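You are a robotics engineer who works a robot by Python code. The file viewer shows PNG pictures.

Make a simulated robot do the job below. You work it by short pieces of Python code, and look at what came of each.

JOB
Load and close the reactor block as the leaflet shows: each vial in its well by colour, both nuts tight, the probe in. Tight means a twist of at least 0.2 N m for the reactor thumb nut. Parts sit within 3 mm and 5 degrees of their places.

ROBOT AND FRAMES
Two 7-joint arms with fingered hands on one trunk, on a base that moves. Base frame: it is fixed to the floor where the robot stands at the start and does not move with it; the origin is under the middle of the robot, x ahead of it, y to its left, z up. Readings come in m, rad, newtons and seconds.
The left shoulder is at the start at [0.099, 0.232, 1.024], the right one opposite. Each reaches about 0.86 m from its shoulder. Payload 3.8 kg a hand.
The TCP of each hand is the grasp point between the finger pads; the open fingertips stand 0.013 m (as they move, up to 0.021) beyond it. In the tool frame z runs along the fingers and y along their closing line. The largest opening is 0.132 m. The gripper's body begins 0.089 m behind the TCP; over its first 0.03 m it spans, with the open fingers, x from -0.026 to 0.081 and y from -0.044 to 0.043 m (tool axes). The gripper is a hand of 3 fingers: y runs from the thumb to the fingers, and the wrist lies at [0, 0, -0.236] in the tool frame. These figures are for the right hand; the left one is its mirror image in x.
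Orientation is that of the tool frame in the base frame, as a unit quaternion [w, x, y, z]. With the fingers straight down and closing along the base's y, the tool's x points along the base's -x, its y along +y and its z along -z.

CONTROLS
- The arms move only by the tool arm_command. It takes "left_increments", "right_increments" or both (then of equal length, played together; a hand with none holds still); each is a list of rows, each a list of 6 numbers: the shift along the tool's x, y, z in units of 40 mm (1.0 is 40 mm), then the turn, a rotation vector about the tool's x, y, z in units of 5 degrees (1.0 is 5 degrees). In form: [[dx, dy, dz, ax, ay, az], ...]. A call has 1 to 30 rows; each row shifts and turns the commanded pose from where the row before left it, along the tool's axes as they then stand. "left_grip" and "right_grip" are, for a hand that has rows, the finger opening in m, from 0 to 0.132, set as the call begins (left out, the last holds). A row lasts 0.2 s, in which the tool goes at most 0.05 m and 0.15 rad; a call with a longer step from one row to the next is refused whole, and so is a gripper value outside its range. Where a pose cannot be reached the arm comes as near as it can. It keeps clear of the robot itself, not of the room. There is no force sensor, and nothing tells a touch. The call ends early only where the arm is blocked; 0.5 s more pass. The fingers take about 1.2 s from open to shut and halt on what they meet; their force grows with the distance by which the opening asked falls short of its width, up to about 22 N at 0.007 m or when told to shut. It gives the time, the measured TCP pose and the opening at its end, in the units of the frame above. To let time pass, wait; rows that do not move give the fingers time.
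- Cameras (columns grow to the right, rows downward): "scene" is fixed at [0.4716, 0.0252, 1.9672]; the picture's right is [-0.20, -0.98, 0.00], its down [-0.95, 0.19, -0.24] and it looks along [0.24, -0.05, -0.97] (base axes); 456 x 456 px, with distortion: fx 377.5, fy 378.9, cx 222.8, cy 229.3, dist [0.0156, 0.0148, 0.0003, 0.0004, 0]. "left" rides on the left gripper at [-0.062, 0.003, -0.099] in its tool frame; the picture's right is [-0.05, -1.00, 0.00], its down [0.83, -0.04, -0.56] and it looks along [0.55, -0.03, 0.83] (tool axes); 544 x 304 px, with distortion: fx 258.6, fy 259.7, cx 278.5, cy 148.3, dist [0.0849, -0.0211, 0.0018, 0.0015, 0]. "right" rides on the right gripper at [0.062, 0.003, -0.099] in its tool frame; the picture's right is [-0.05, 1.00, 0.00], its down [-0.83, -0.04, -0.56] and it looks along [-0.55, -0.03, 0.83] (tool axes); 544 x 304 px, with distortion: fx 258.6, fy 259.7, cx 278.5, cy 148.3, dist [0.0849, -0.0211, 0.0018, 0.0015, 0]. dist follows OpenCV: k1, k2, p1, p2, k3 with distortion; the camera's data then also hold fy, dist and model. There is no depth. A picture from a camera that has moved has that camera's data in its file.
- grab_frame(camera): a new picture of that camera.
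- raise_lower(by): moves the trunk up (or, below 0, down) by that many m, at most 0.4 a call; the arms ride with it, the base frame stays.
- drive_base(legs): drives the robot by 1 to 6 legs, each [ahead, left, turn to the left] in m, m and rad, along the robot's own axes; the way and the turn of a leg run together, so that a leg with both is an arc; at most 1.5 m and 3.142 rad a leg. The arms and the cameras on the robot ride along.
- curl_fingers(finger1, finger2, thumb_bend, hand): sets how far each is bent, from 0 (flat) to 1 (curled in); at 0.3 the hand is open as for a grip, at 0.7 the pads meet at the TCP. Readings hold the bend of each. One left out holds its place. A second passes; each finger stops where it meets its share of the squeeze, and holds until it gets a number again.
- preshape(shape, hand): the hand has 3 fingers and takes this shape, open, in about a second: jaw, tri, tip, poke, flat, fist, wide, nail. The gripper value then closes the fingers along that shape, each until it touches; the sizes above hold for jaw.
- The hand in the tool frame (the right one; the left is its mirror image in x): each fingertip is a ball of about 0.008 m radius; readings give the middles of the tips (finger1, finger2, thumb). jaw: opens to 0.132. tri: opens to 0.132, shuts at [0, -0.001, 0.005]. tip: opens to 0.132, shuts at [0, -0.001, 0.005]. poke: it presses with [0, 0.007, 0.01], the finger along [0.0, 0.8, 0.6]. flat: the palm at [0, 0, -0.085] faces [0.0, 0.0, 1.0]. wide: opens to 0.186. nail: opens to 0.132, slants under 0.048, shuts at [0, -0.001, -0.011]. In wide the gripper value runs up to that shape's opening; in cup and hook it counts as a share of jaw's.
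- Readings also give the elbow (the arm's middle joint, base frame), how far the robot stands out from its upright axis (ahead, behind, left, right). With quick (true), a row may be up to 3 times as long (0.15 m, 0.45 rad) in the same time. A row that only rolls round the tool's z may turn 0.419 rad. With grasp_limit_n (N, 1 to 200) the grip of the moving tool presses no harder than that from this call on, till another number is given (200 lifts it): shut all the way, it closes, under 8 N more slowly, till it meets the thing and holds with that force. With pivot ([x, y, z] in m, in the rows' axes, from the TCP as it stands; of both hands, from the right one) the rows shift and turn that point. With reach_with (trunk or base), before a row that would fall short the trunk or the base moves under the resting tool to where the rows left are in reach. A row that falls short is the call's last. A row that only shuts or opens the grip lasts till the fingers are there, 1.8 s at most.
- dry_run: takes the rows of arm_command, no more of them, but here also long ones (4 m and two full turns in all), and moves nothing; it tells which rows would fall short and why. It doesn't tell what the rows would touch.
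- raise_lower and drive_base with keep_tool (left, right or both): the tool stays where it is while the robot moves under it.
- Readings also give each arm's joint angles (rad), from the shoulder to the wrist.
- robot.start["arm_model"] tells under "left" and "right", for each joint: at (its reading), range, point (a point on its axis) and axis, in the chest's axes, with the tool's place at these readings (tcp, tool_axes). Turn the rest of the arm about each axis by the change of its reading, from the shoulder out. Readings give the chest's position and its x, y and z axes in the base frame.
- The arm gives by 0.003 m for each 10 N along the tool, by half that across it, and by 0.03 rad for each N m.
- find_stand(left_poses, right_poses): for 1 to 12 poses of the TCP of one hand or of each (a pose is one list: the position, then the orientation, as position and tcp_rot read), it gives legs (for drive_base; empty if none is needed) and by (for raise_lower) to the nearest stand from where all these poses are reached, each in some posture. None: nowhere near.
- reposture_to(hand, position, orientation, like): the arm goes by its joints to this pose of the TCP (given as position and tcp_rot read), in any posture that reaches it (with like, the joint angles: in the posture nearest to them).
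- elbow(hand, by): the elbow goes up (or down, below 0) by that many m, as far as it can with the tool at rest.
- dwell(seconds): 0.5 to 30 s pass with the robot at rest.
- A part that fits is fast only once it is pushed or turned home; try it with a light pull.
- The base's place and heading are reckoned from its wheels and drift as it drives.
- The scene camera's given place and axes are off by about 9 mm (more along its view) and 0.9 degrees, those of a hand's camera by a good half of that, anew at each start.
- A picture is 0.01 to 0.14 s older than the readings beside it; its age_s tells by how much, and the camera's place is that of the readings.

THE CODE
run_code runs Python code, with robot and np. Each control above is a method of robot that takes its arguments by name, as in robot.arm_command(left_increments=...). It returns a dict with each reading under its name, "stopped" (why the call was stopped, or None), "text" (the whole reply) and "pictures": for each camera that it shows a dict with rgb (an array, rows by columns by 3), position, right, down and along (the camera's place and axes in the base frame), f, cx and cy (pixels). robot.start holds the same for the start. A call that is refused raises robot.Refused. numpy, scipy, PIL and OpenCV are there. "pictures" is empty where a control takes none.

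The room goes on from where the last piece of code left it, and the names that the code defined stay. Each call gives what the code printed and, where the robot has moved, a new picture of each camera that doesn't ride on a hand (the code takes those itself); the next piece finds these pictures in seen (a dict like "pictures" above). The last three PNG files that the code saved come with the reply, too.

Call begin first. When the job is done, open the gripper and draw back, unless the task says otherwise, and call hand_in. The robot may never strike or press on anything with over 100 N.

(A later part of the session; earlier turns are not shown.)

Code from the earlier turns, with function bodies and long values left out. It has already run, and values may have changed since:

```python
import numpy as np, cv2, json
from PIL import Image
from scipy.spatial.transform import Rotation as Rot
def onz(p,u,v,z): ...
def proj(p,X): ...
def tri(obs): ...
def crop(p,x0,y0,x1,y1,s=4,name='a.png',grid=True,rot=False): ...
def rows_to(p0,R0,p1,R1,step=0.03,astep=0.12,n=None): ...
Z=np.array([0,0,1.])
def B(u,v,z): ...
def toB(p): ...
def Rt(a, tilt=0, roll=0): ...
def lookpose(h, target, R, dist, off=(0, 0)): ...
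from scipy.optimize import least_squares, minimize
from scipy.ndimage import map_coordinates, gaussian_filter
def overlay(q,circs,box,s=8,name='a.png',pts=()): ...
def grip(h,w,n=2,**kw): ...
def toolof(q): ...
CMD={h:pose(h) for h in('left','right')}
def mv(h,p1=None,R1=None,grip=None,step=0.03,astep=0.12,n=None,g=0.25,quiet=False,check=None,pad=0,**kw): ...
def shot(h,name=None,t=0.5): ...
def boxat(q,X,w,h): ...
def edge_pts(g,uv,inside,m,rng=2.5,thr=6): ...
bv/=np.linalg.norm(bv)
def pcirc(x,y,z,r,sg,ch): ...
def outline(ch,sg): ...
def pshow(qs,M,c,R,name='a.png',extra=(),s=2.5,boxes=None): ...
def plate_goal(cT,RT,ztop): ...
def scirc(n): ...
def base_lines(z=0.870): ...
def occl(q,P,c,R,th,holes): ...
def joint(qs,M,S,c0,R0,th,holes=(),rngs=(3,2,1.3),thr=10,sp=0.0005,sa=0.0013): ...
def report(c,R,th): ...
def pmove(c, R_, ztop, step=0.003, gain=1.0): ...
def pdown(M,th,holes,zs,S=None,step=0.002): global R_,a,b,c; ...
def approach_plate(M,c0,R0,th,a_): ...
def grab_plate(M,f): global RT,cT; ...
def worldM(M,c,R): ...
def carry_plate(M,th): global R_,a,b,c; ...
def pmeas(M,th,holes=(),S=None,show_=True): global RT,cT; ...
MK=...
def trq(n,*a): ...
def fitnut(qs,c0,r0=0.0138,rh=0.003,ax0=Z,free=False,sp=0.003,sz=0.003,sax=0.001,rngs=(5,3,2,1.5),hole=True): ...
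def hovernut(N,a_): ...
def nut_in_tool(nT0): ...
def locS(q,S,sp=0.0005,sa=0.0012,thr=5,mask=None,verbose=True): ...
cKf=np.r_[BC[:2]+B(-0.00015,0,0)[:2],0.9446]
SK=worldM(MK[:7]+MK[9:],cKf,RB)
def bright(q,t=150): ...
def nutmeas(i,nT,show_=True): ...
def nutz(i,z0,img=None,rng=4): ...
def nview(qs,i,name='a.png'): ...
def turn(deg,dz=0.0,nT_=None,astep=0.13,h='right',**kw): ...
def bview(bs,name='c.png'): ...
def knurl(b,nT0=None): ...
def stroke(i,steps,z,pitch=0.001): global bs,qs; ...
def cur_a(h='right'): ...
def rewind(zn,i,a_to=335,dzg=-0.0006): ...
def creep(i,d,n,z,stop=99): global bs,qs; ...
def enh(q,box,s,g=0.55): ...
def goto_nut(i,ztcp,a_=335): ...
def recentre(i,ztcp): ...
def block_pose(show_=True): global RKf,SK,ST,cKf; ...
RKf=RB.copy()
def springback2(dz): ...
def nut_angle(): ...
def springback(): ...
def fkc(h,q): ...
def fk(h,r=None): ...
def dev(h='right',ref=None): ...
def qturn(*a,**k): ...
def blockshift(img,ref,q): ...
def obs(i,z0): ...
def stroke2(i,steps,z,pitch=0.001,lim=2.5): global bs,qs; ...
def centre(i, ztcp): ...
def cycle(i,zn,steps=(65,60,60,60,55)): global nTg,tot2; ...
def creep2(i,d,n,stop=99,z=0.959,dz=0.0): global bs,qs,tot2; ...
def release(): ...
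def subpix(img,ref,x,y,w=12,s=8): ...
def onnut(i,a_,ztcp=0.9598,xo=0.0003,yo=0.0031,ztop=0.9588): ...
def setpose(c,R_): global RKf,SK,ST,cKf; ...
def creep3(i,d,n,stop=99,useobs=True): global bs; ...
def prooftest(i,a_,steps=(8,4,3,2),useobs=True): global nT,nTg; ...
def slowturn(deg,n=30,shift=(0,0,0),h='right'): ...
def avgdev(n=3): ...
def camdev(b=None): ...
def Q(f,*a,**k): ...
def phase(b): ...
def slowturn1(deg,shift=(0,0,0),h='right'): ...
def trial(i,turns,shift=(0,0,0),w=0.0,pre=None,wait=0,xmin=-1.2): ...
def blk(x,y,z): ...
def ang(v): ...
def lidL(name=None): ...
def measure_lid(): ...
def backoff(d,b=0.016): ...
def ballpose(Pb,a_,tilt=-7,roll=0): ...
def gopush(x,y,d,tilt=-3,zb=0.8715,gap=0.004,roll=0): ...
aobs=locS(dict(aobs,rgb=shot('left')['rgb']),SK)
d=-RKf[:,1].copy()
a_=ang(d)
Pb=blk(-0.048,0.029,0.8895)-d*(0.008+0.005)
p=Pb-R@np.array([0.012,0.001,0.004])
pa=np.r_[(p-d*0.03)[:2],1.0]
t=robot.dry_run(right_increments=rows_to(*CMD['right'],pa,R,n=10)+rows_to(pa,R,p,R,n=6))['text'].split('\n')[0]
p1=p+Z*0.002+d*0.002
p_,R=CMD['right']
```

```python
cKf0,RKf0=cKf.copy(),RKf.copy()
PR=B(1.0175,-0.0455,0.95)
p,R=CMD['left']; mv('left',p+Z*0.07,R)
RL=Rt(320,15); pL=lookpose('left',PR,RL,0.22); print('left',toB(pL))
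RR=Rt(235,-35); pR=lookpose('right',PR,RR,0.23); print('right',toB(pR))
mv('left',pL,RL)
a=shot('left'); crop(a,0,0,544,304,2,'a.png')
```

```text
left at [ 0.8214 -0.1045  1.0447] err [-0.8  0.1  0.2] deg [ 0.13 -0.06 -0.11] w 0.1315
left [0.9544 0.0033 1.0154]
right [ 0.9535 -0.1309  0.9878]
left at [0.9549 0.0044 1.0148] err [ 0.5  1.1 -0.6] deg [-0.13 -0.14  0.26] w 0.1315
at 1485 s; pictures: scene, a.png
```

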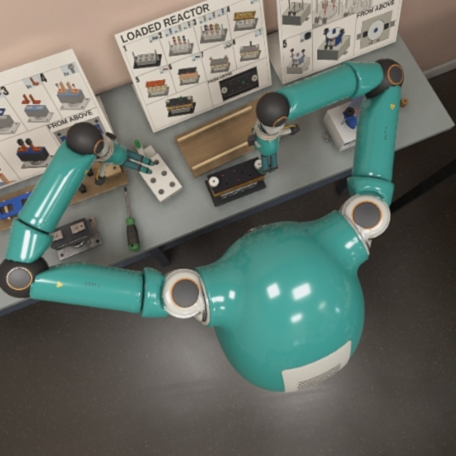

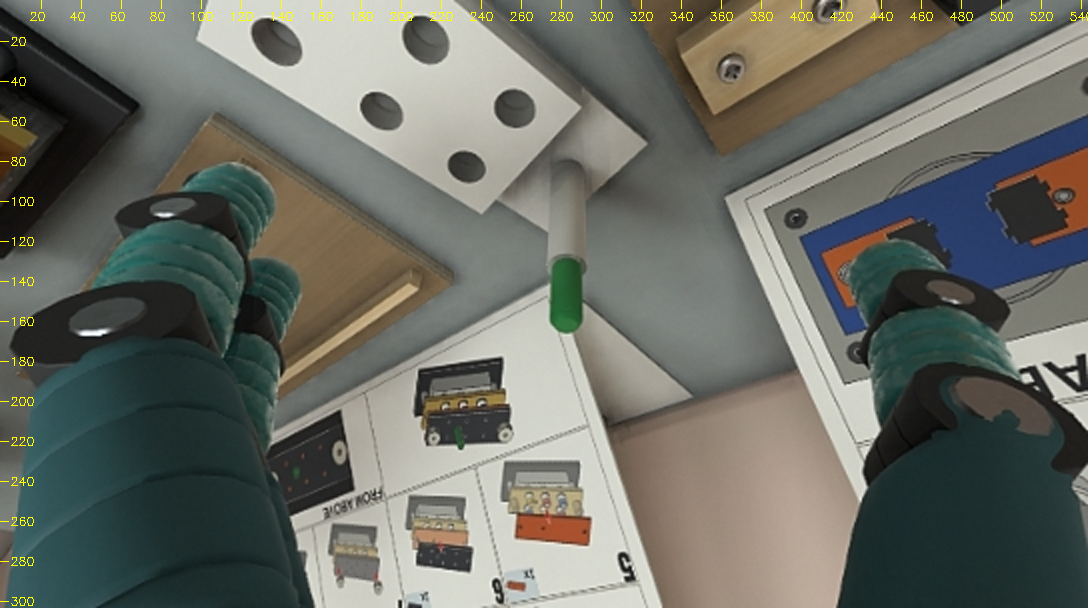

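```python
RR=Rt(240,-42); pR=lookpose('right',PR,RR,0.24); print('right',toB(pR))
p,R=CMD['right']; mv('right',p+Z*0.03,R)
mv('right',pR+Z*0.03,RR,grip=0.132); mv('right',pR,RR)
b=shot('right'); a=shot('left')
Image.fromarray(np.hstack([crop(a,250,60,320,180,8,None),crop(b,245,50,315,170,8,None)])).save('a.png'); crop(b,0,0,544,304,2,'b.png')
```

```text
right [ 0.9542 -0.1477  0.977 ]
right at [ 0.8237 -0.3486  1.03  ] err [-0.4 -1.4  0.4] deg [-0.26  0.2  -0.2 ] w 0.0496
right at [ 0.9533 -0.1471  1.0062] err [-0.9  0.6 -0.8] deg [-0.17  0.01  0.17] w 0.1317
right at [ 0.9553 -0.1473  0.9763] err [ 1.1  0.4 -0.7] deg [-0.09 -0.07  0.06] w 0.1317
at 1490 s; pictures: scene, a.png, b.png
```

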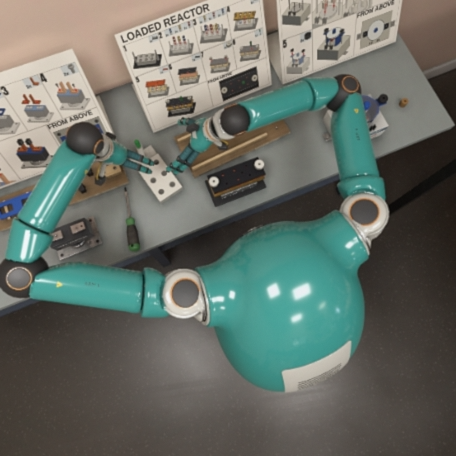

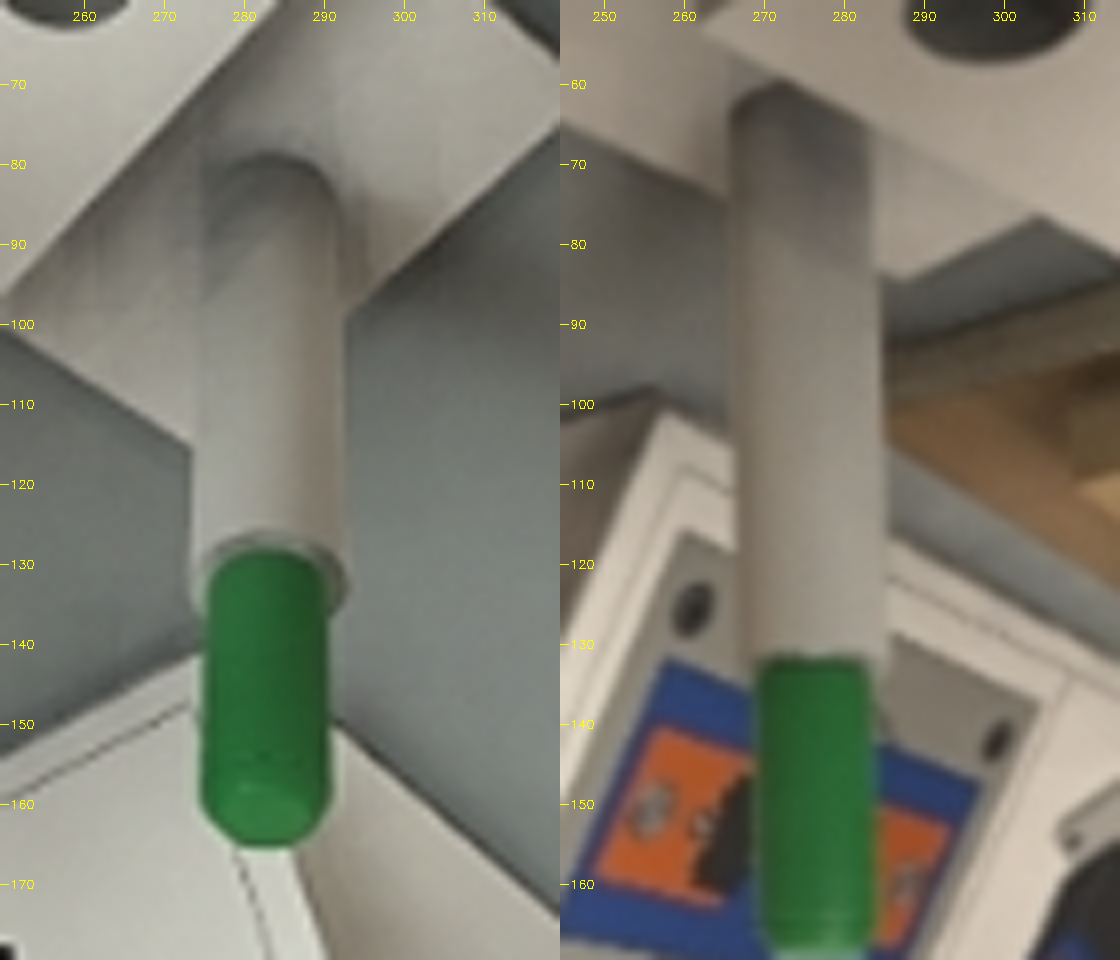

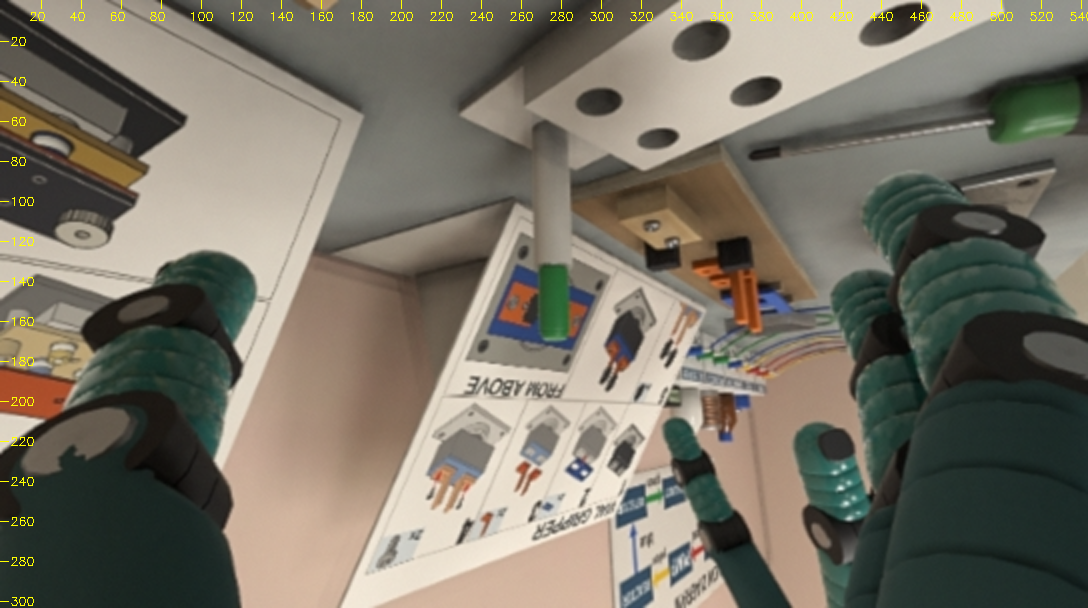

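```python
def greenim(q):
    im=q['rgb'].astype(float); return gaussian_filter(im[...,1]-0.5*im[...,0]-0.5*im[...,2],0.5)
def fmask(q):
    im=cv2.GaussianBlur(q['rgb'],(3,3),0).astype(int)
    m=((im[...,1]-im[...,0]>10)&(im[...,1]>im[...,2]-12)&((im[...,2]-im[...,0])>0.5*(im[...,1]-im[...,0]))).astype(np.uint8)
    m=cv2.morphologyEx(m,cv2.MORPH_OPEN,np.ones((4,4))); return cv2.dilate(m,np.ones((5,5))).astype(float)
def cylcurves(q,top,ax,r,L,ch=0.0015):
    v=q['position']-(top-ax*L/2); vp=v-ax*(v@ax); D=np.linalg.norm(vp); e1=vp/D; e2=np.cross(ax,e1); al=np.arccos(min(r/D,0.99))
    s=np.linspace(0.003,L-0.003,16)[:,None]; out=[top-ax*s+r*(np.cos(al)*e1+sg*np.sin(al)*e2) for sg in(1,-1)]
    th=np.radians(np.linspace(-45,45,9))[:,None]; up=1 if (q['position']-top)@ax>0 else -1; dn=1 if (q['position']-top+ax*L)@ax>0 else -1
    out.append(top-ax*ch*0.3+(r-ch*0.3)*(-up*np.cos(th)*e1+np.sin(th)*e2)); out.append(top-ax*(L-ch*0.3)+(r-ch*0.3)*(dn*np.cos(th)*e1+np.sin(th)*e2))
    return out
def fithandle(qs,top0,ax0=Z,r0=0.006,L0=0.032,free=False,sp=0.004,sax=0.05,rngs=(5,3,2,1.5),name='a.png'):
    ims=[(greenim(q),fmask(q)) for q in qs]; x=np.zeros(7)
    def un(x):
        ax=ax0+np.r_[x[3:5],0]*1e-2; return top0+x[:3]*1e-3,ax/np.linalg.norm(ax),r0+x[5]*1e-3,L0+x[6]*1e-3
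    for rng in rngs:
        t,ax,r,L=un(x); ed=[[edge_pts(g,proj(q,P),proj(q,t-ax*L/2)[0],m,rng,8) for P in cylcurves(q,t,ax,r,L)] for q,(g,m) in zip(qs,ims)]
        def f(x):
            out=[(((proj(q,P)-e)*nn).sum(1))[ok]/0.6 for q,es in zip(qs,ed) for P,(e,nn,ok) in zip(cylcurves(q,*un(x)),es)]
            return np.concatenate(out+[x[:3]*1e-3/sp,x[3:5]*1e-2/sax,x[5:7]/(3 if free else 0.05)])
        res=least_squares(f,x,loss='soft_l1',f_scale=0.7); x=res.x
    t,ax,r,L=un(x)
    if name:
        Image.fromarray(np.hstack([overlay(q,[],boxat(q,t-ax*L/2,70,100),8,None,pts=np.vstack(cylcurves(q,t,ax,r,L))[::2]) for q in qs])).save(name)
    return t,ax,r,L,(len(res.fun)-7,round(float(np.median(np.abs(res.fun[:-7])))*0.6,2))
T0,e=tri([(a,283.0,160.3),(b,276.6,168.2)]); print(toB(T0),e); T1,e=tri([(a,283.1,134.2),(b,276.0,133)]); print(toB(T1),e)
print(toB(onz(a,283.6,84.5,0.863)))
o=fithandle([a,b],T0,L0=T0[2]-T1[2],free=True); print(toB(o[0]),toB(o[1]),o[2:])
```

```text
[ 1.0183 -0.0447  0.9681] [array([0.1, 0.7]), array([ 0.4, -0.5])]
[ 1.0186 -0.0454  0.9362] [array([-0.2, -0.8]), array([-0.5,  0.6])]
[ 1.0188 -0.0454  0.863 ]
[ 1.0178 -0.0448  0.969 ] [-0.0159  0.0062  0.9999] (np.float64(0.00669515232816852), np.float64(0.032683684842664464), (100, 0.1))
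at 1490 s; pictures: a.png
```

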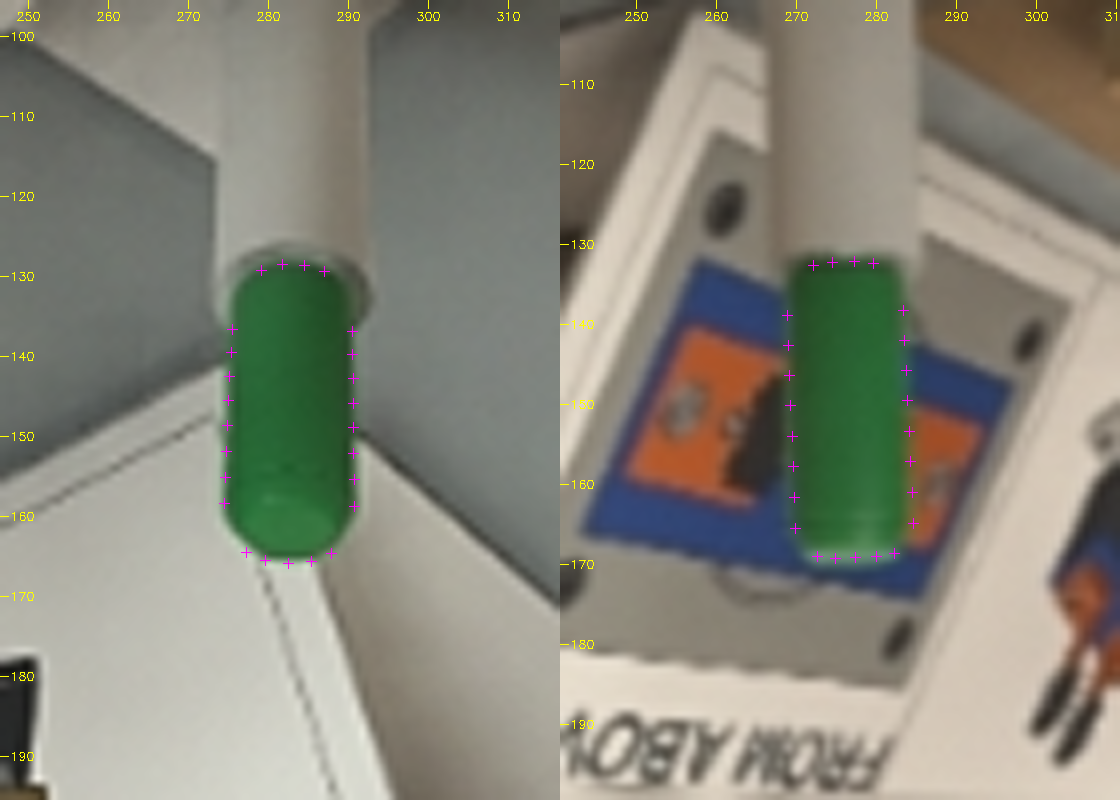

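```python
PT,PAX,PRAD,PL=o[:4]
X,e=tri([(a,252,217.5),(b,42,116)]); print('leaflet point',toB(X),e); X,e=tri([(a,274,143),(b,180,57)]); print('corner',toB(X),e)
RP=Rt(180); hT=np.array([0,0.0035,-0.004]); gp=PT-RP@hT
p,R=CMD['left']
t=robot.dry_run(left_increments=rows_to(p,R,B(0.96,-0.02,1.05),Rt(250),n=8)+rows_to(B(0.96,-0.02,1.05),Rt(250),gp+Z*0.06,RP,n=8)+rows_to(gp+Z*0.06,RP,gp,RP,n=3)+rows_to(gp,RP,gp+Z*0.11,RP,n=4)+rows_to(gp+Z*0.11,RP,B(0.823,-0.29,1.075),RP,n=4)+rows_to(B(0.823,-0.29,1.075),RP,B(0.823,-0.29,0.97),RP,n=3))['text'].split('\n')[0]; print(t)
```

```text
leaflet point [ 1.1257 -0.177   0.9367] [array([ 0. , -0.7]), array([-0.8,  1.1])]
corner [ 1.0806 -0.1067  0.8689] [array([-0.2, -0.9]), array([-0.9,  1. ])]
left hand would fall short: row 26, 27, 28, 29, 30 (row 26: the arm would meet the other arm; short by 0.076 m and 0.0 rad; the last pose is in reach with the trunk moved by -0.1 m; with reach_with the robot looks for a place from which the rows are in reach)
at 1490 s; pictures: scene
```

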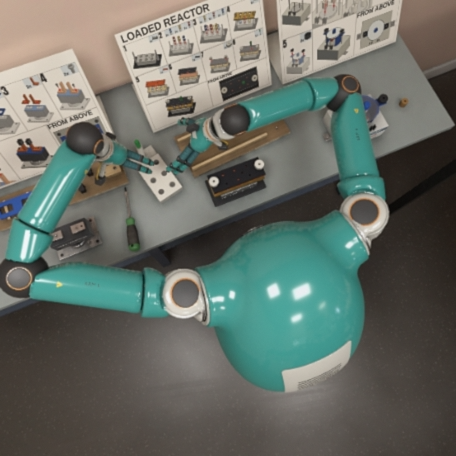

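```python
mv('left',B(0.96,-0.02,1.05),Rt(250),grip=0.03)
mv('left',gp+Z*0.06,RP)
mv('left',gp+Z*0.026,RP,step=0.012)
def probe_in_tool(top0,ax0=Z,name='a.png',use=('left','right')):
    qs=[shot(h) for h in use]; o=fithandle(qs,top0,ax0,PRAD,PL,name=name); tp_,tR=toolof(qs[0])
    print('top',toB(o[0]),'ax',toB(o[1])[:2],'in tool',np.round(tR.T@(o[0]-tp_)*1e3,2),o[4]); return o,qs
o,qs=probe_in_tool(PT)
a=qs[0]; o1=fithandle([a],PT,PAX,PRAD,PL,sp=0.002,name=None); tp_,tR=toolof(a); print('own camera',np.round(tR.T@(o1[0]-tp_)*1e3,2),o1[4])
crop(a,0,0,544,304,2,'b.png')
```

```text
left at [ 0.9592 -0.0211  1.0512] err [-0.8 -1.1  1.2] deg [-0.1  -0.06  0.19] w 0.0299
left at [ 1.0179 -0.049   1.0245] err [ 0.1 -0.7 -0.5] deg [ 0.1  -0.12 -0.1 ] w 0.03
left at [ 1.0183 -0.0487  0.9919] err [ 0.5 -0.4  0.9] deg [ 0.11 -0.01 -0.1 ] w 0.03
top [ 1.0177 -0.0456  0.9694] ax [ 0.0004 -0.0004] in tool [-0.37  2.94 22.81] (100, 0.1)
own camera [-0.47  2.93 22.71] (50, 0.1)
at 1497 s; pictures: scene, a.png, b.png
```

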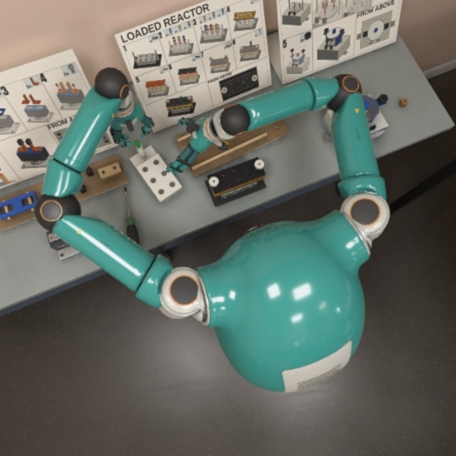

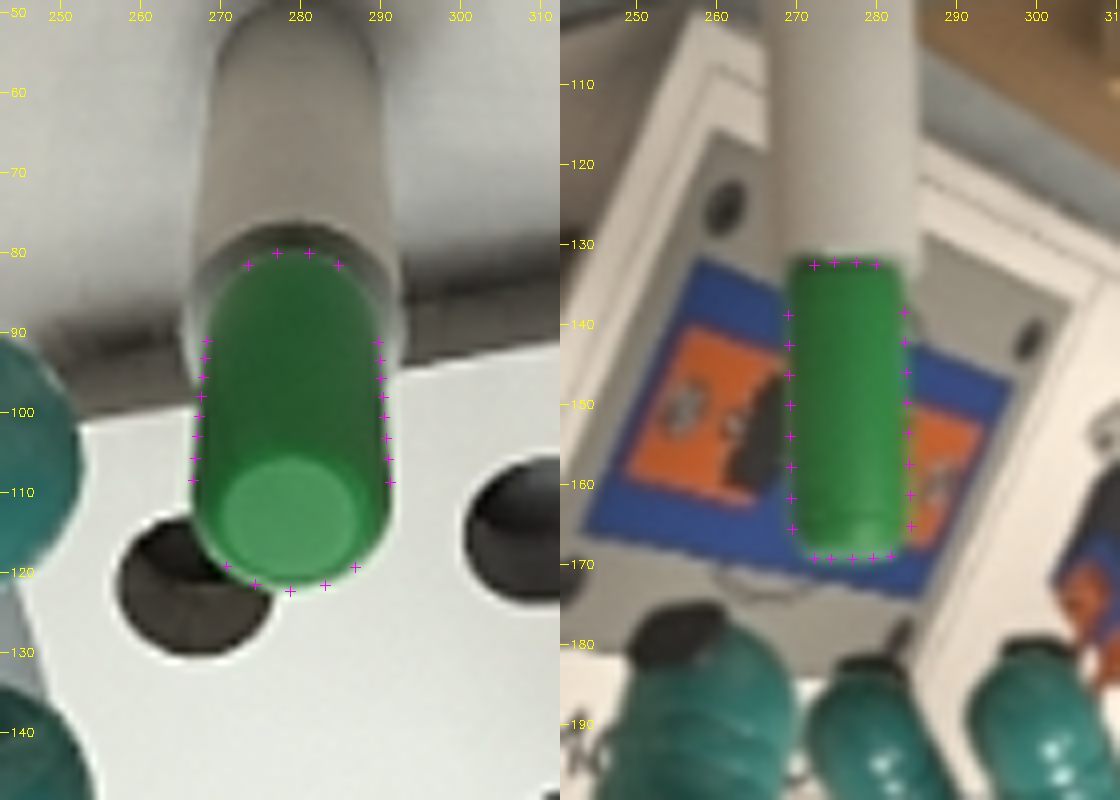

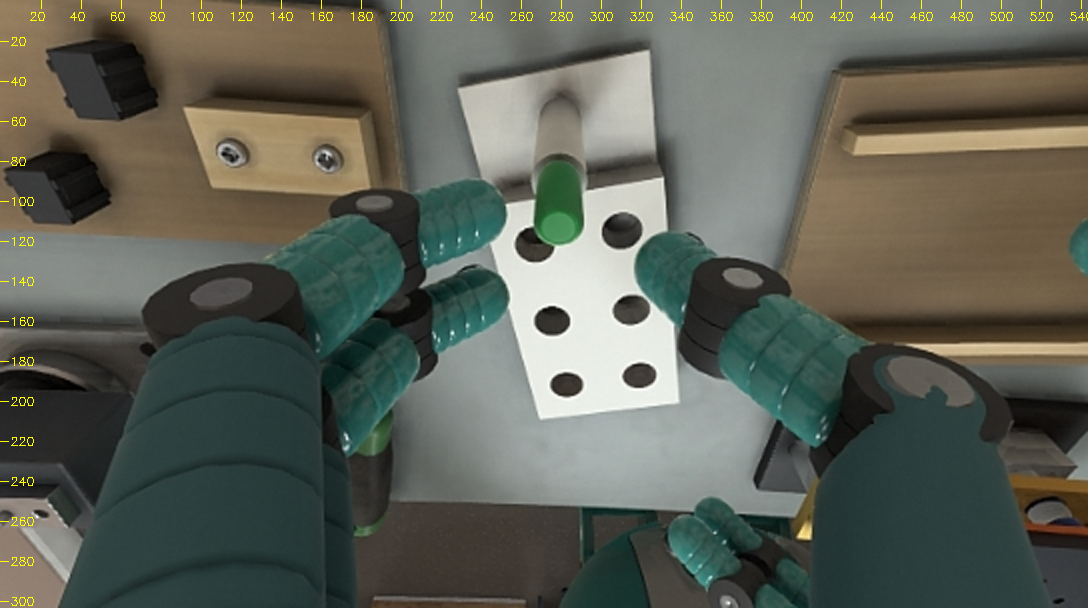

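```python
PT=o[0].copy(); hT=np.array([0,0.0033,-0.003]); gp=PT-RP@hT
CMD['left']=(tp_,tR); mv('left',gp,RP,step=0.006,g=0)
o,qs=probe_in_tool(PT)
```

```text
left at [ 1.0189 -0.0488  0.9651] err [ 1.2  0.1 -1.3] deg [ 0.22 -0.14 -0.1 ] w 0.03
top [ 1.0181 -0.0456  0.9683] ax [ 0.0142 -0.0024] in tool [ 0.03  3.26 -2.62] (85, 0.26)
at 1499 s; pictures: scene, a.png
```

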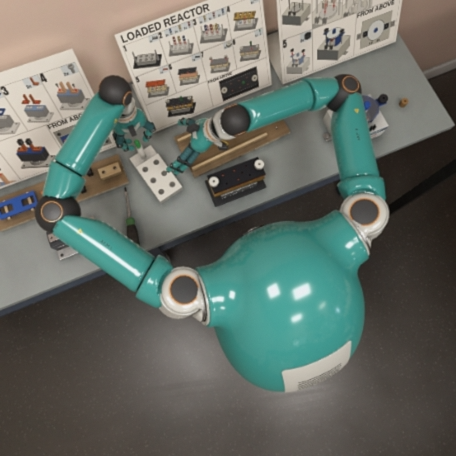

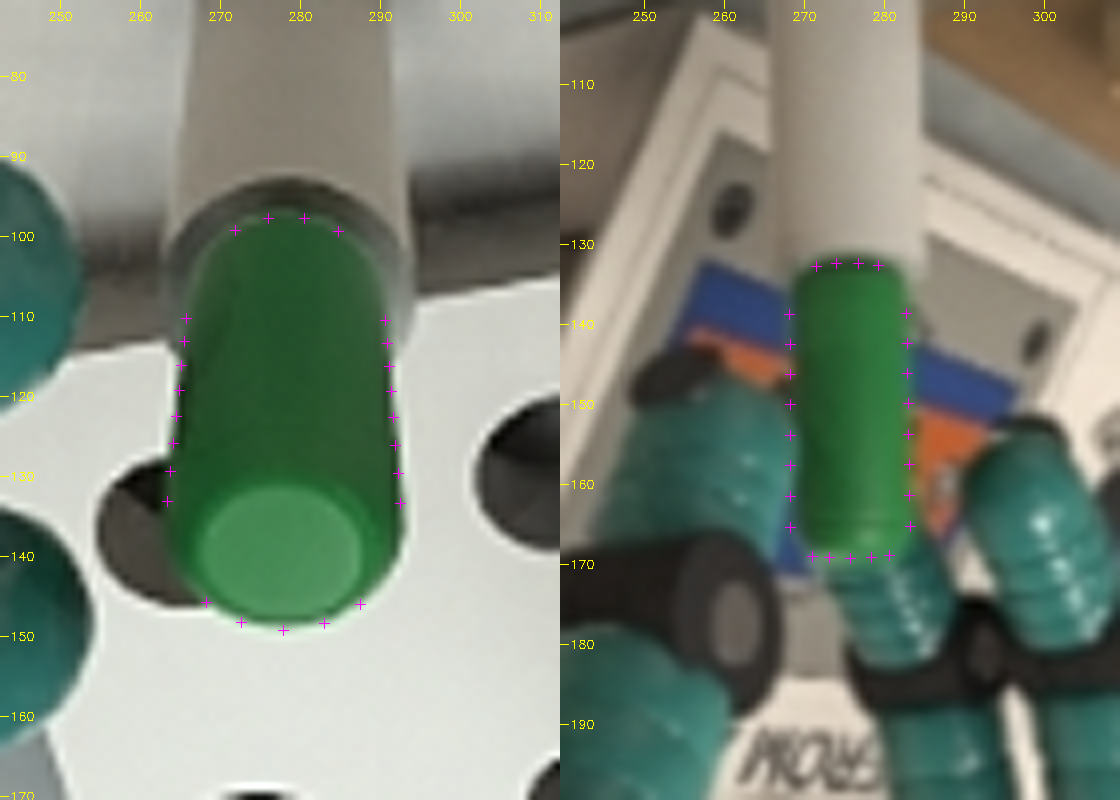

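```python
grip('left',0.0,n=5,grasp_limit_n=6)
o,qs=probe_in_tool(PT,name='b.png')
p,R=CMD['left']; mv('left',p+Z*0.015,R,step=0.004,g=0)
o,qs=probe_in_tool(o[0]+Z*0.015,o[1])
crop(qs[1],200,30,350,210,5,'c.png')
```

```text
grip 0.0032 [[-0.012, 0.0127, 0.0044], [0.0116, 0.0101, 0.0053], [-0.0004, -0.0089, 0.0034]]
top [ 1.0182 -0.0442  0.9683] ax [-0.0044  0.0283] in tool [-0.07  4.74 -2.65] (35, 0.21)
left at [ 1.0177 -0.0485  0.9809] err [-0.   0.5 -0.5] deg [ 0.1  -0.12 -0.1 ] w 0.0035
top [ 1.0183 -0.0444  0.9829] ax [0.0059 0.0117] in tool [-0.4   4.32 -2.22] (39, 0.19)
at 1505 s; pictures: scene, b.png, a.png, c.png
```

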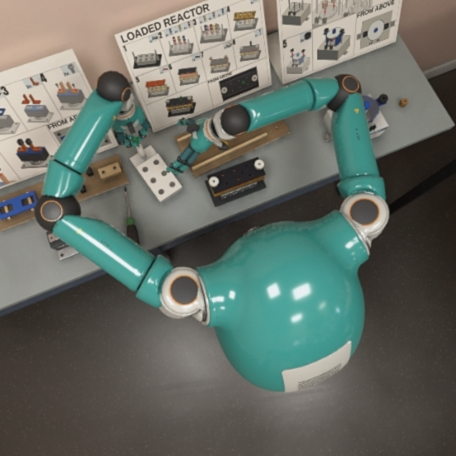

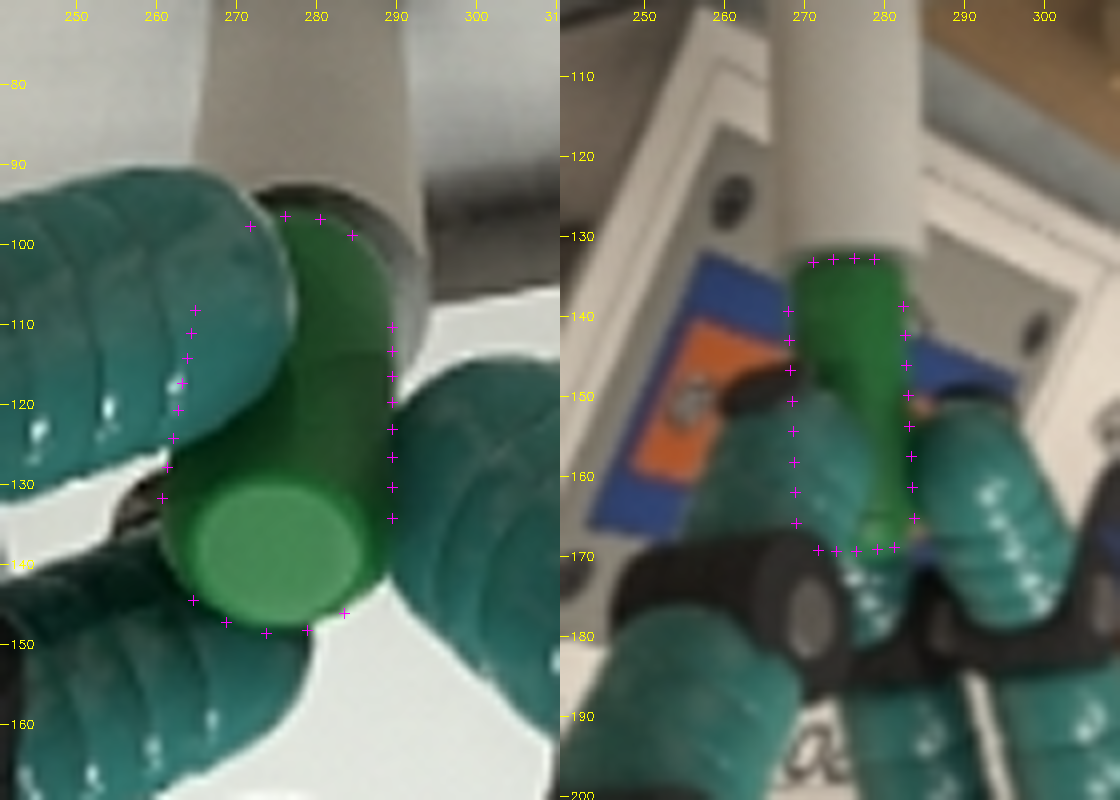

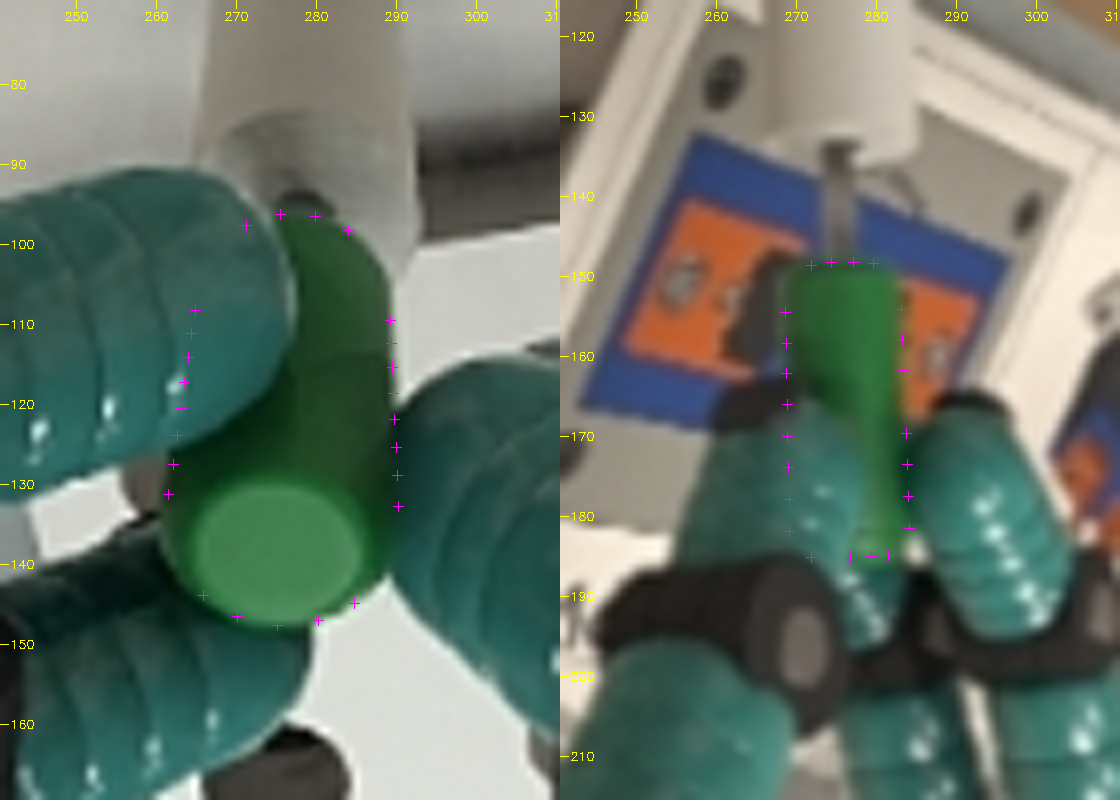

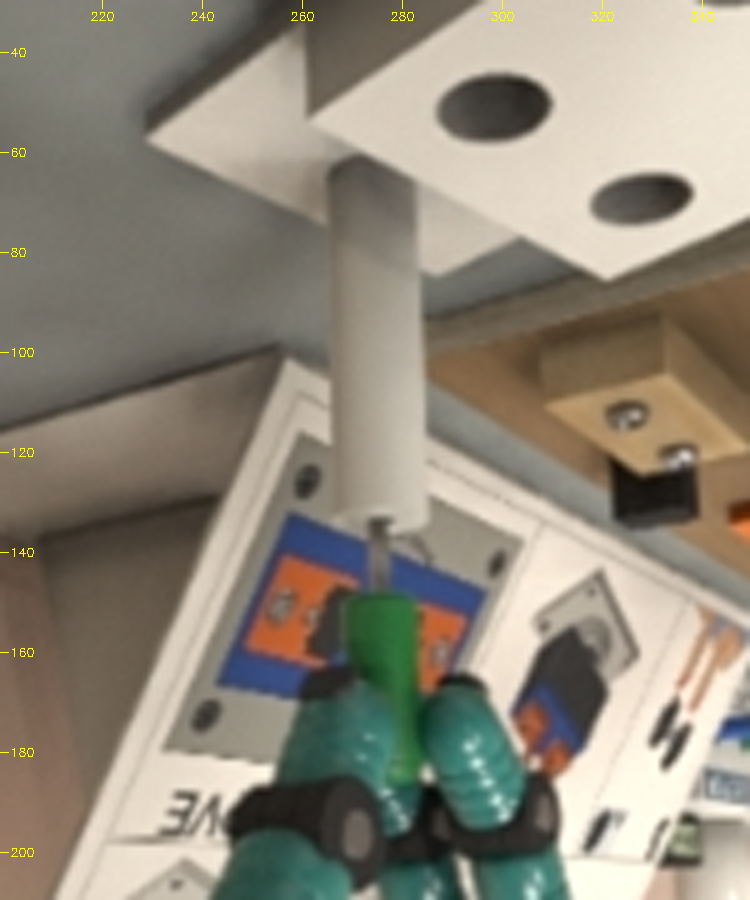

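```python
ims=[]
for dz,dv in((0.025,-0.0006),(0.02,0),(0.02,0),(0.015,0)):
    p,R=CMD['left']; mv('left',p+Z*dz+bv*dv,R,step=0.006,g=0.2)
    b=shot('right'); ims.append(crop(b,240,40,320,290,4,None))
    sft,c_=subpix(b['rgb'],qs[1]['rgb'],238,57,w=10,s=6); print('stand',sft,c_)
    if np.abs(sft).max()>2: break
Image.fromarray(np.hstack(ims)).save('b.png')
a=shot('left'); crop(a,230,20,330,170,6,'a.png')
```

```text
left at [ 1.0175 -0.0499  1.0067] err [-0.2 -0.3  0.3] deg [-0.01 -0.11 -0.1 ] w 0.0034
stand [-0.  0.] 1.0
left at [ 1.0182 -0.0479  1.0258] err [ 0.6  1.7 -0.7] deg [ 0.11 -0.1  -0.08] w 0.0034
stand [0.03 0.02] 1.0
left at [ 1.0186 -0.0494  1.0436] err [ 0.9 -0.1 -2.7] deg [ 0.1   0.03 -0.07] w 0.0034
stand [-0.11 -0.07] 1.0
left at [ 1.0187 -0.0499  1.0614] err [ 0.8 -0.6  0.6] deg [-0.05 -0.08 -0.05] w 0.0034
stand [ 0.01 -0.05] 1.0
at 1512 s; pictures: scene, b.png, a.png
```

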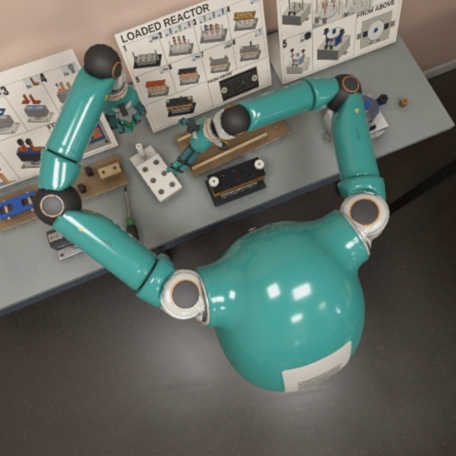

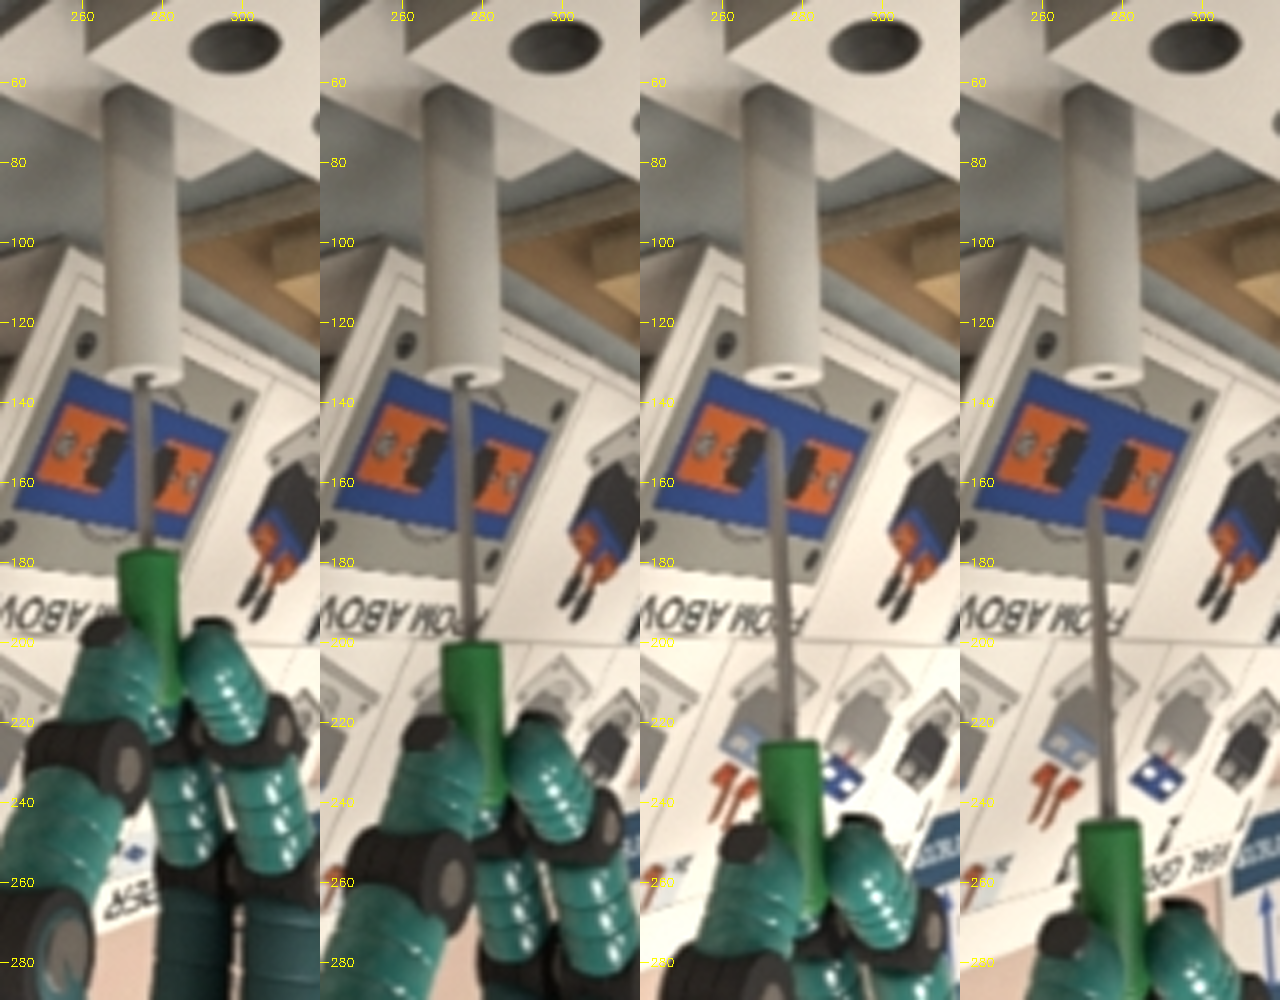

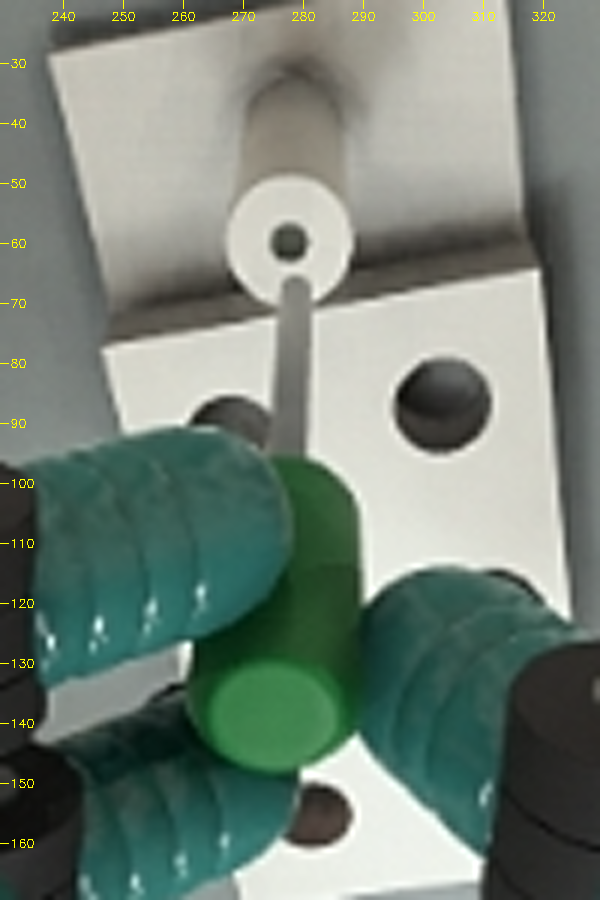

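```python
tip,e=tri([(a,278.8,66.6),(b,272.7,164.3)]); tp_,tR=toolof(a); print(toB(tip),e,'in tool',tR.T@(tip-tp_)*1e3)
top,e=tri([(a,275.1,138.6),(b,279.0,283.5)]); print(toB(top),e,'in tool',tR.T@(top-tp_)*1e3)
ax=(top-tip)/np.linalg.norm(top-tip); print('length',np.linalg.norm(top-tip),toB(ax))
o=fithandle([a,b],top,ax,PRAD,PL,sax=0.01); print(toB(o[0]),toB(o[1]),'in tool',tR.T@(o[0]-tp_)*1e3,o[4])
tipT=tR.T@(tip-tp_); topT=tR.T@(o[0]-tp_)
print('sleeve hole',tri([(a,277.7,59.8),(b,275.3,133.3)]))
```

```text
[ 1.0208 -0.0463  0.9642] [array([ 0.1, -0.2]), array([0.2, 0. ])] in tool [-2.2339  3.2464 97.3301]
[ 1.0171 -0.0454  1.0611] [array([ 0.7, -1.6]), array([0.9, 0.6])] in tool [1.4168 4.2212 0.4411]
length 0.09696268866745322 [-0.0384  0.0087  0.9992]
[ 1.018  -0.0453  1.0634] [-0.0328  0.0127  0.9994] in tool [ 0.4256  4.3149 -1.8761] (34, 0.19)
sleeve hole (array([1.008 , 0.1477, 0.9351]), [array([ 0.1, -0.1]), array([0.1, 0. ])])
at 1512 s; pictures: a.png
```

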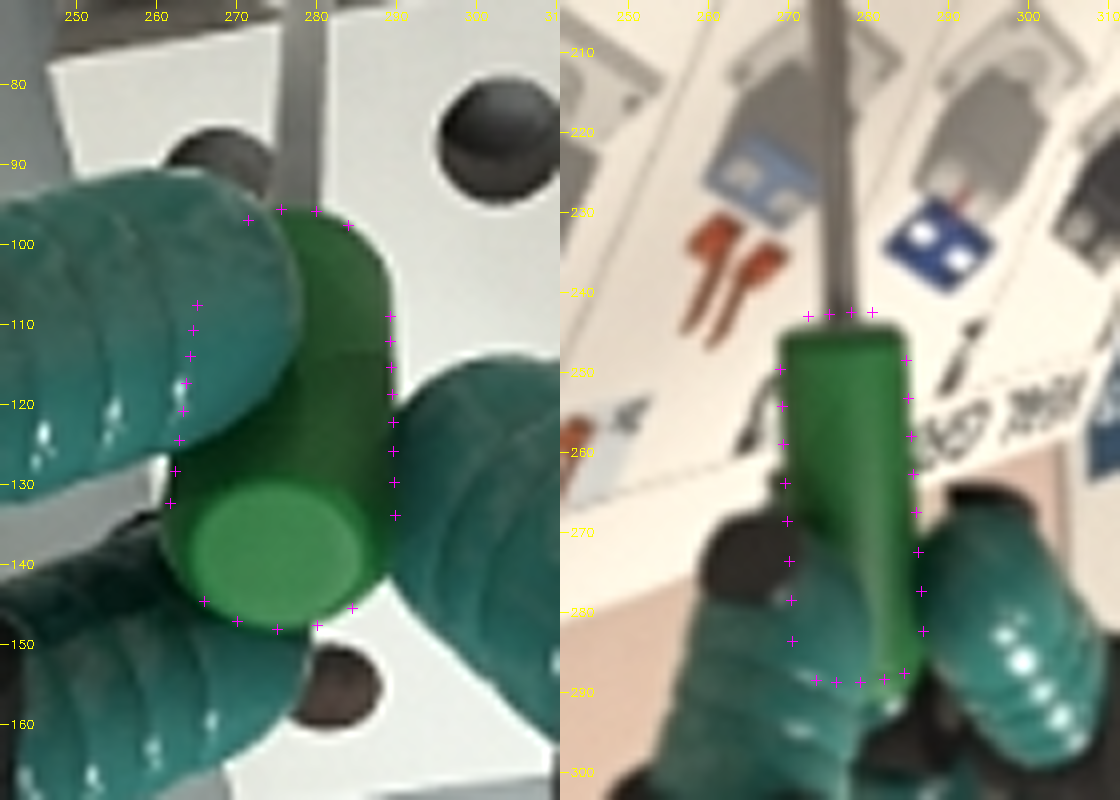

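```python
topT=np.array([-0.0001,0.0043,-0.003])
p,R=CMD['left']; mv('left',p+Z*0.025,R,step=0.012)
p,R=CMD['right']; mv('right',p+Z*0.05,R)
pR1=B(0.822,-0.385,0.985); RR1=Rt(270,-42)
mv('right',pR1+Z*0.04,RR1); mv('right',pR1,RR1)
b=locS(shot('right'),SK); pshow([b],MK,cKf,RKf,'b.png',s=2)
HO=cKf+RKf@[0.018,0,0]
def probeR(tipT,topT,R0):
    ax=R0@(topT-tipT); ax/=np.linalg.norm(ax); w=np.cross(ax,Z); return Rot.from_rotvec(w).as_matrix()@R0
RI=probeR(tipT,topT,Rt(180)); print(toB(RI[:,2]))
mv('left',HO+Z*0.042-RI@tipT,RI,step=0.02)
```

```text
left at [ 1.0175 -0.048   1.0856] err [-0.5  1.4 -0.3] deg [ 0.09  0.04 -0.04] w 0.0034
right at [ 0.9566 -0.1474  1.0266] err [ 2.1  0.2 -0.2] deg [-0.07 -0.05  0.05] w 0.1317
right at [ 0.8214 -0.3856  1.0239] err [-0.6 -0.6 -1.1] deg [ 0.03 -0.17  0.18] w 0.1317
right at [ 0.8211 -0.3865  0.986 ] err [-0.9 -1.5  1. ] deg [0.05 0.04 0.09] w 0.1317
locS right 202 med 0.1 [-0.9  0.4  0.8 -0.2 -0.3  0.1  0.1 -0.4]
[-0.0213  0.0105 -0.9997]
left at [ 0.8224 -0.2978  1.0833] err [ 0.2 -1.2 -0.6] deg [-0.03 -0.01  0.02] w 0.0034
at 1521 s; pictures: scene, b.png
```

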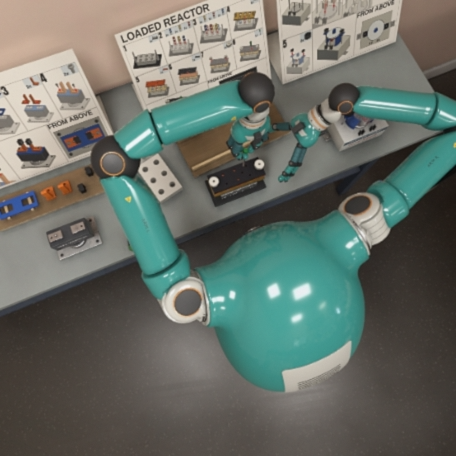

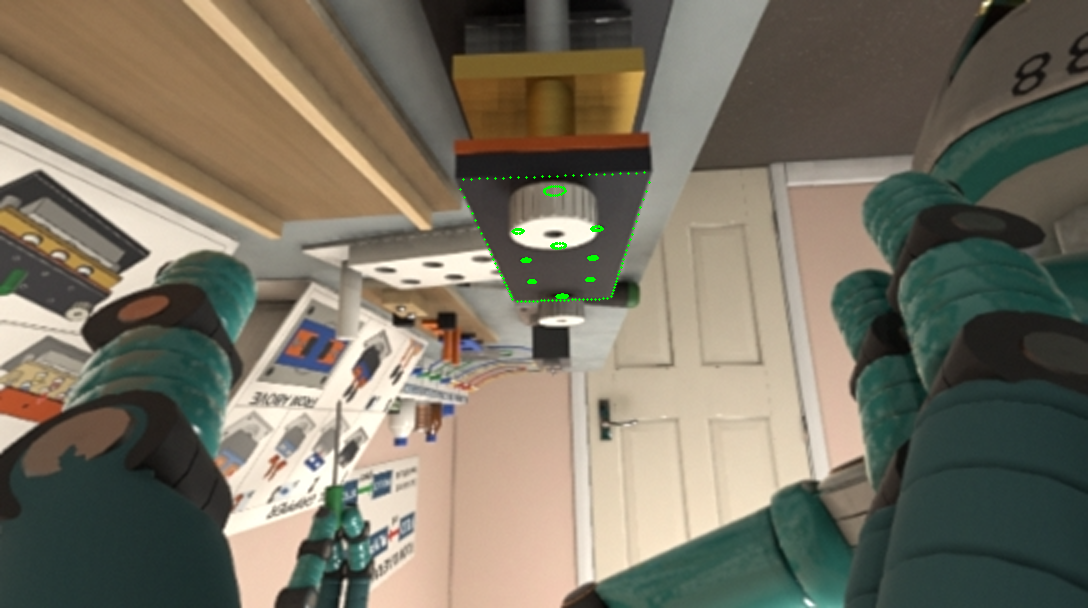

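```python
mv('right',B(0.822,-0.392,1.012),Rt(270,-36))
mv('left',HO+Z*0.007-RI@tipT,RI,step=0.008)
def pview(name='a.png',h=0.0):
    a=locS(shot('left'),SK); b=locS(shot('right'),SK); tp_,tR=toolof(a); tip=tp_+tR@tipT; top=tp_+tR@topT
    print('tip - hole (by left camera)',np.round(toB(tip-HO)*1e3,2),'top',np.round(toB(top-HO)*1e3,2))
    Image.fromarray(np.hstack([overlay(a,[(HO,0.003)],boxat(a,HO+Z*(0.012+h),50,80),12,None,pts=[tip]),overlay(b,[(HO,0.003)],boxat(b,HO+Z*(0.018+h),50,80),12,None,pts=[tip,(tip+top)/2,tip*0.75+top*0.25])])).save(name)
    return a,b,tip
a,b,tip=pview()
```

```text
right at [ 0.8225 -0.391   1.014 ] err [0.5 1.  2. ] deg [ 0.08  0.05 -0.54] w 0.1317
left at [ 0.8229 -0.2976  1.0503] err [ 0.7 -1.   1.4] deg [-0.14  0.01 -0.09] w 0.0034
locS left 259 med 0.07 [-0.7 -0.8  0.3  0.1 -0.6  0.8  0.  -0.4]
locS right 277 med 0.15 [-0.4  0.1  0.1  0.  -0.4  0.1  0.  -0.2]
tip - hole (by left camera) [ 1.   -0.6   8.62] top [  1.08  -0.43 108.98]
at 1524 s; pictures: scene, a.png
```

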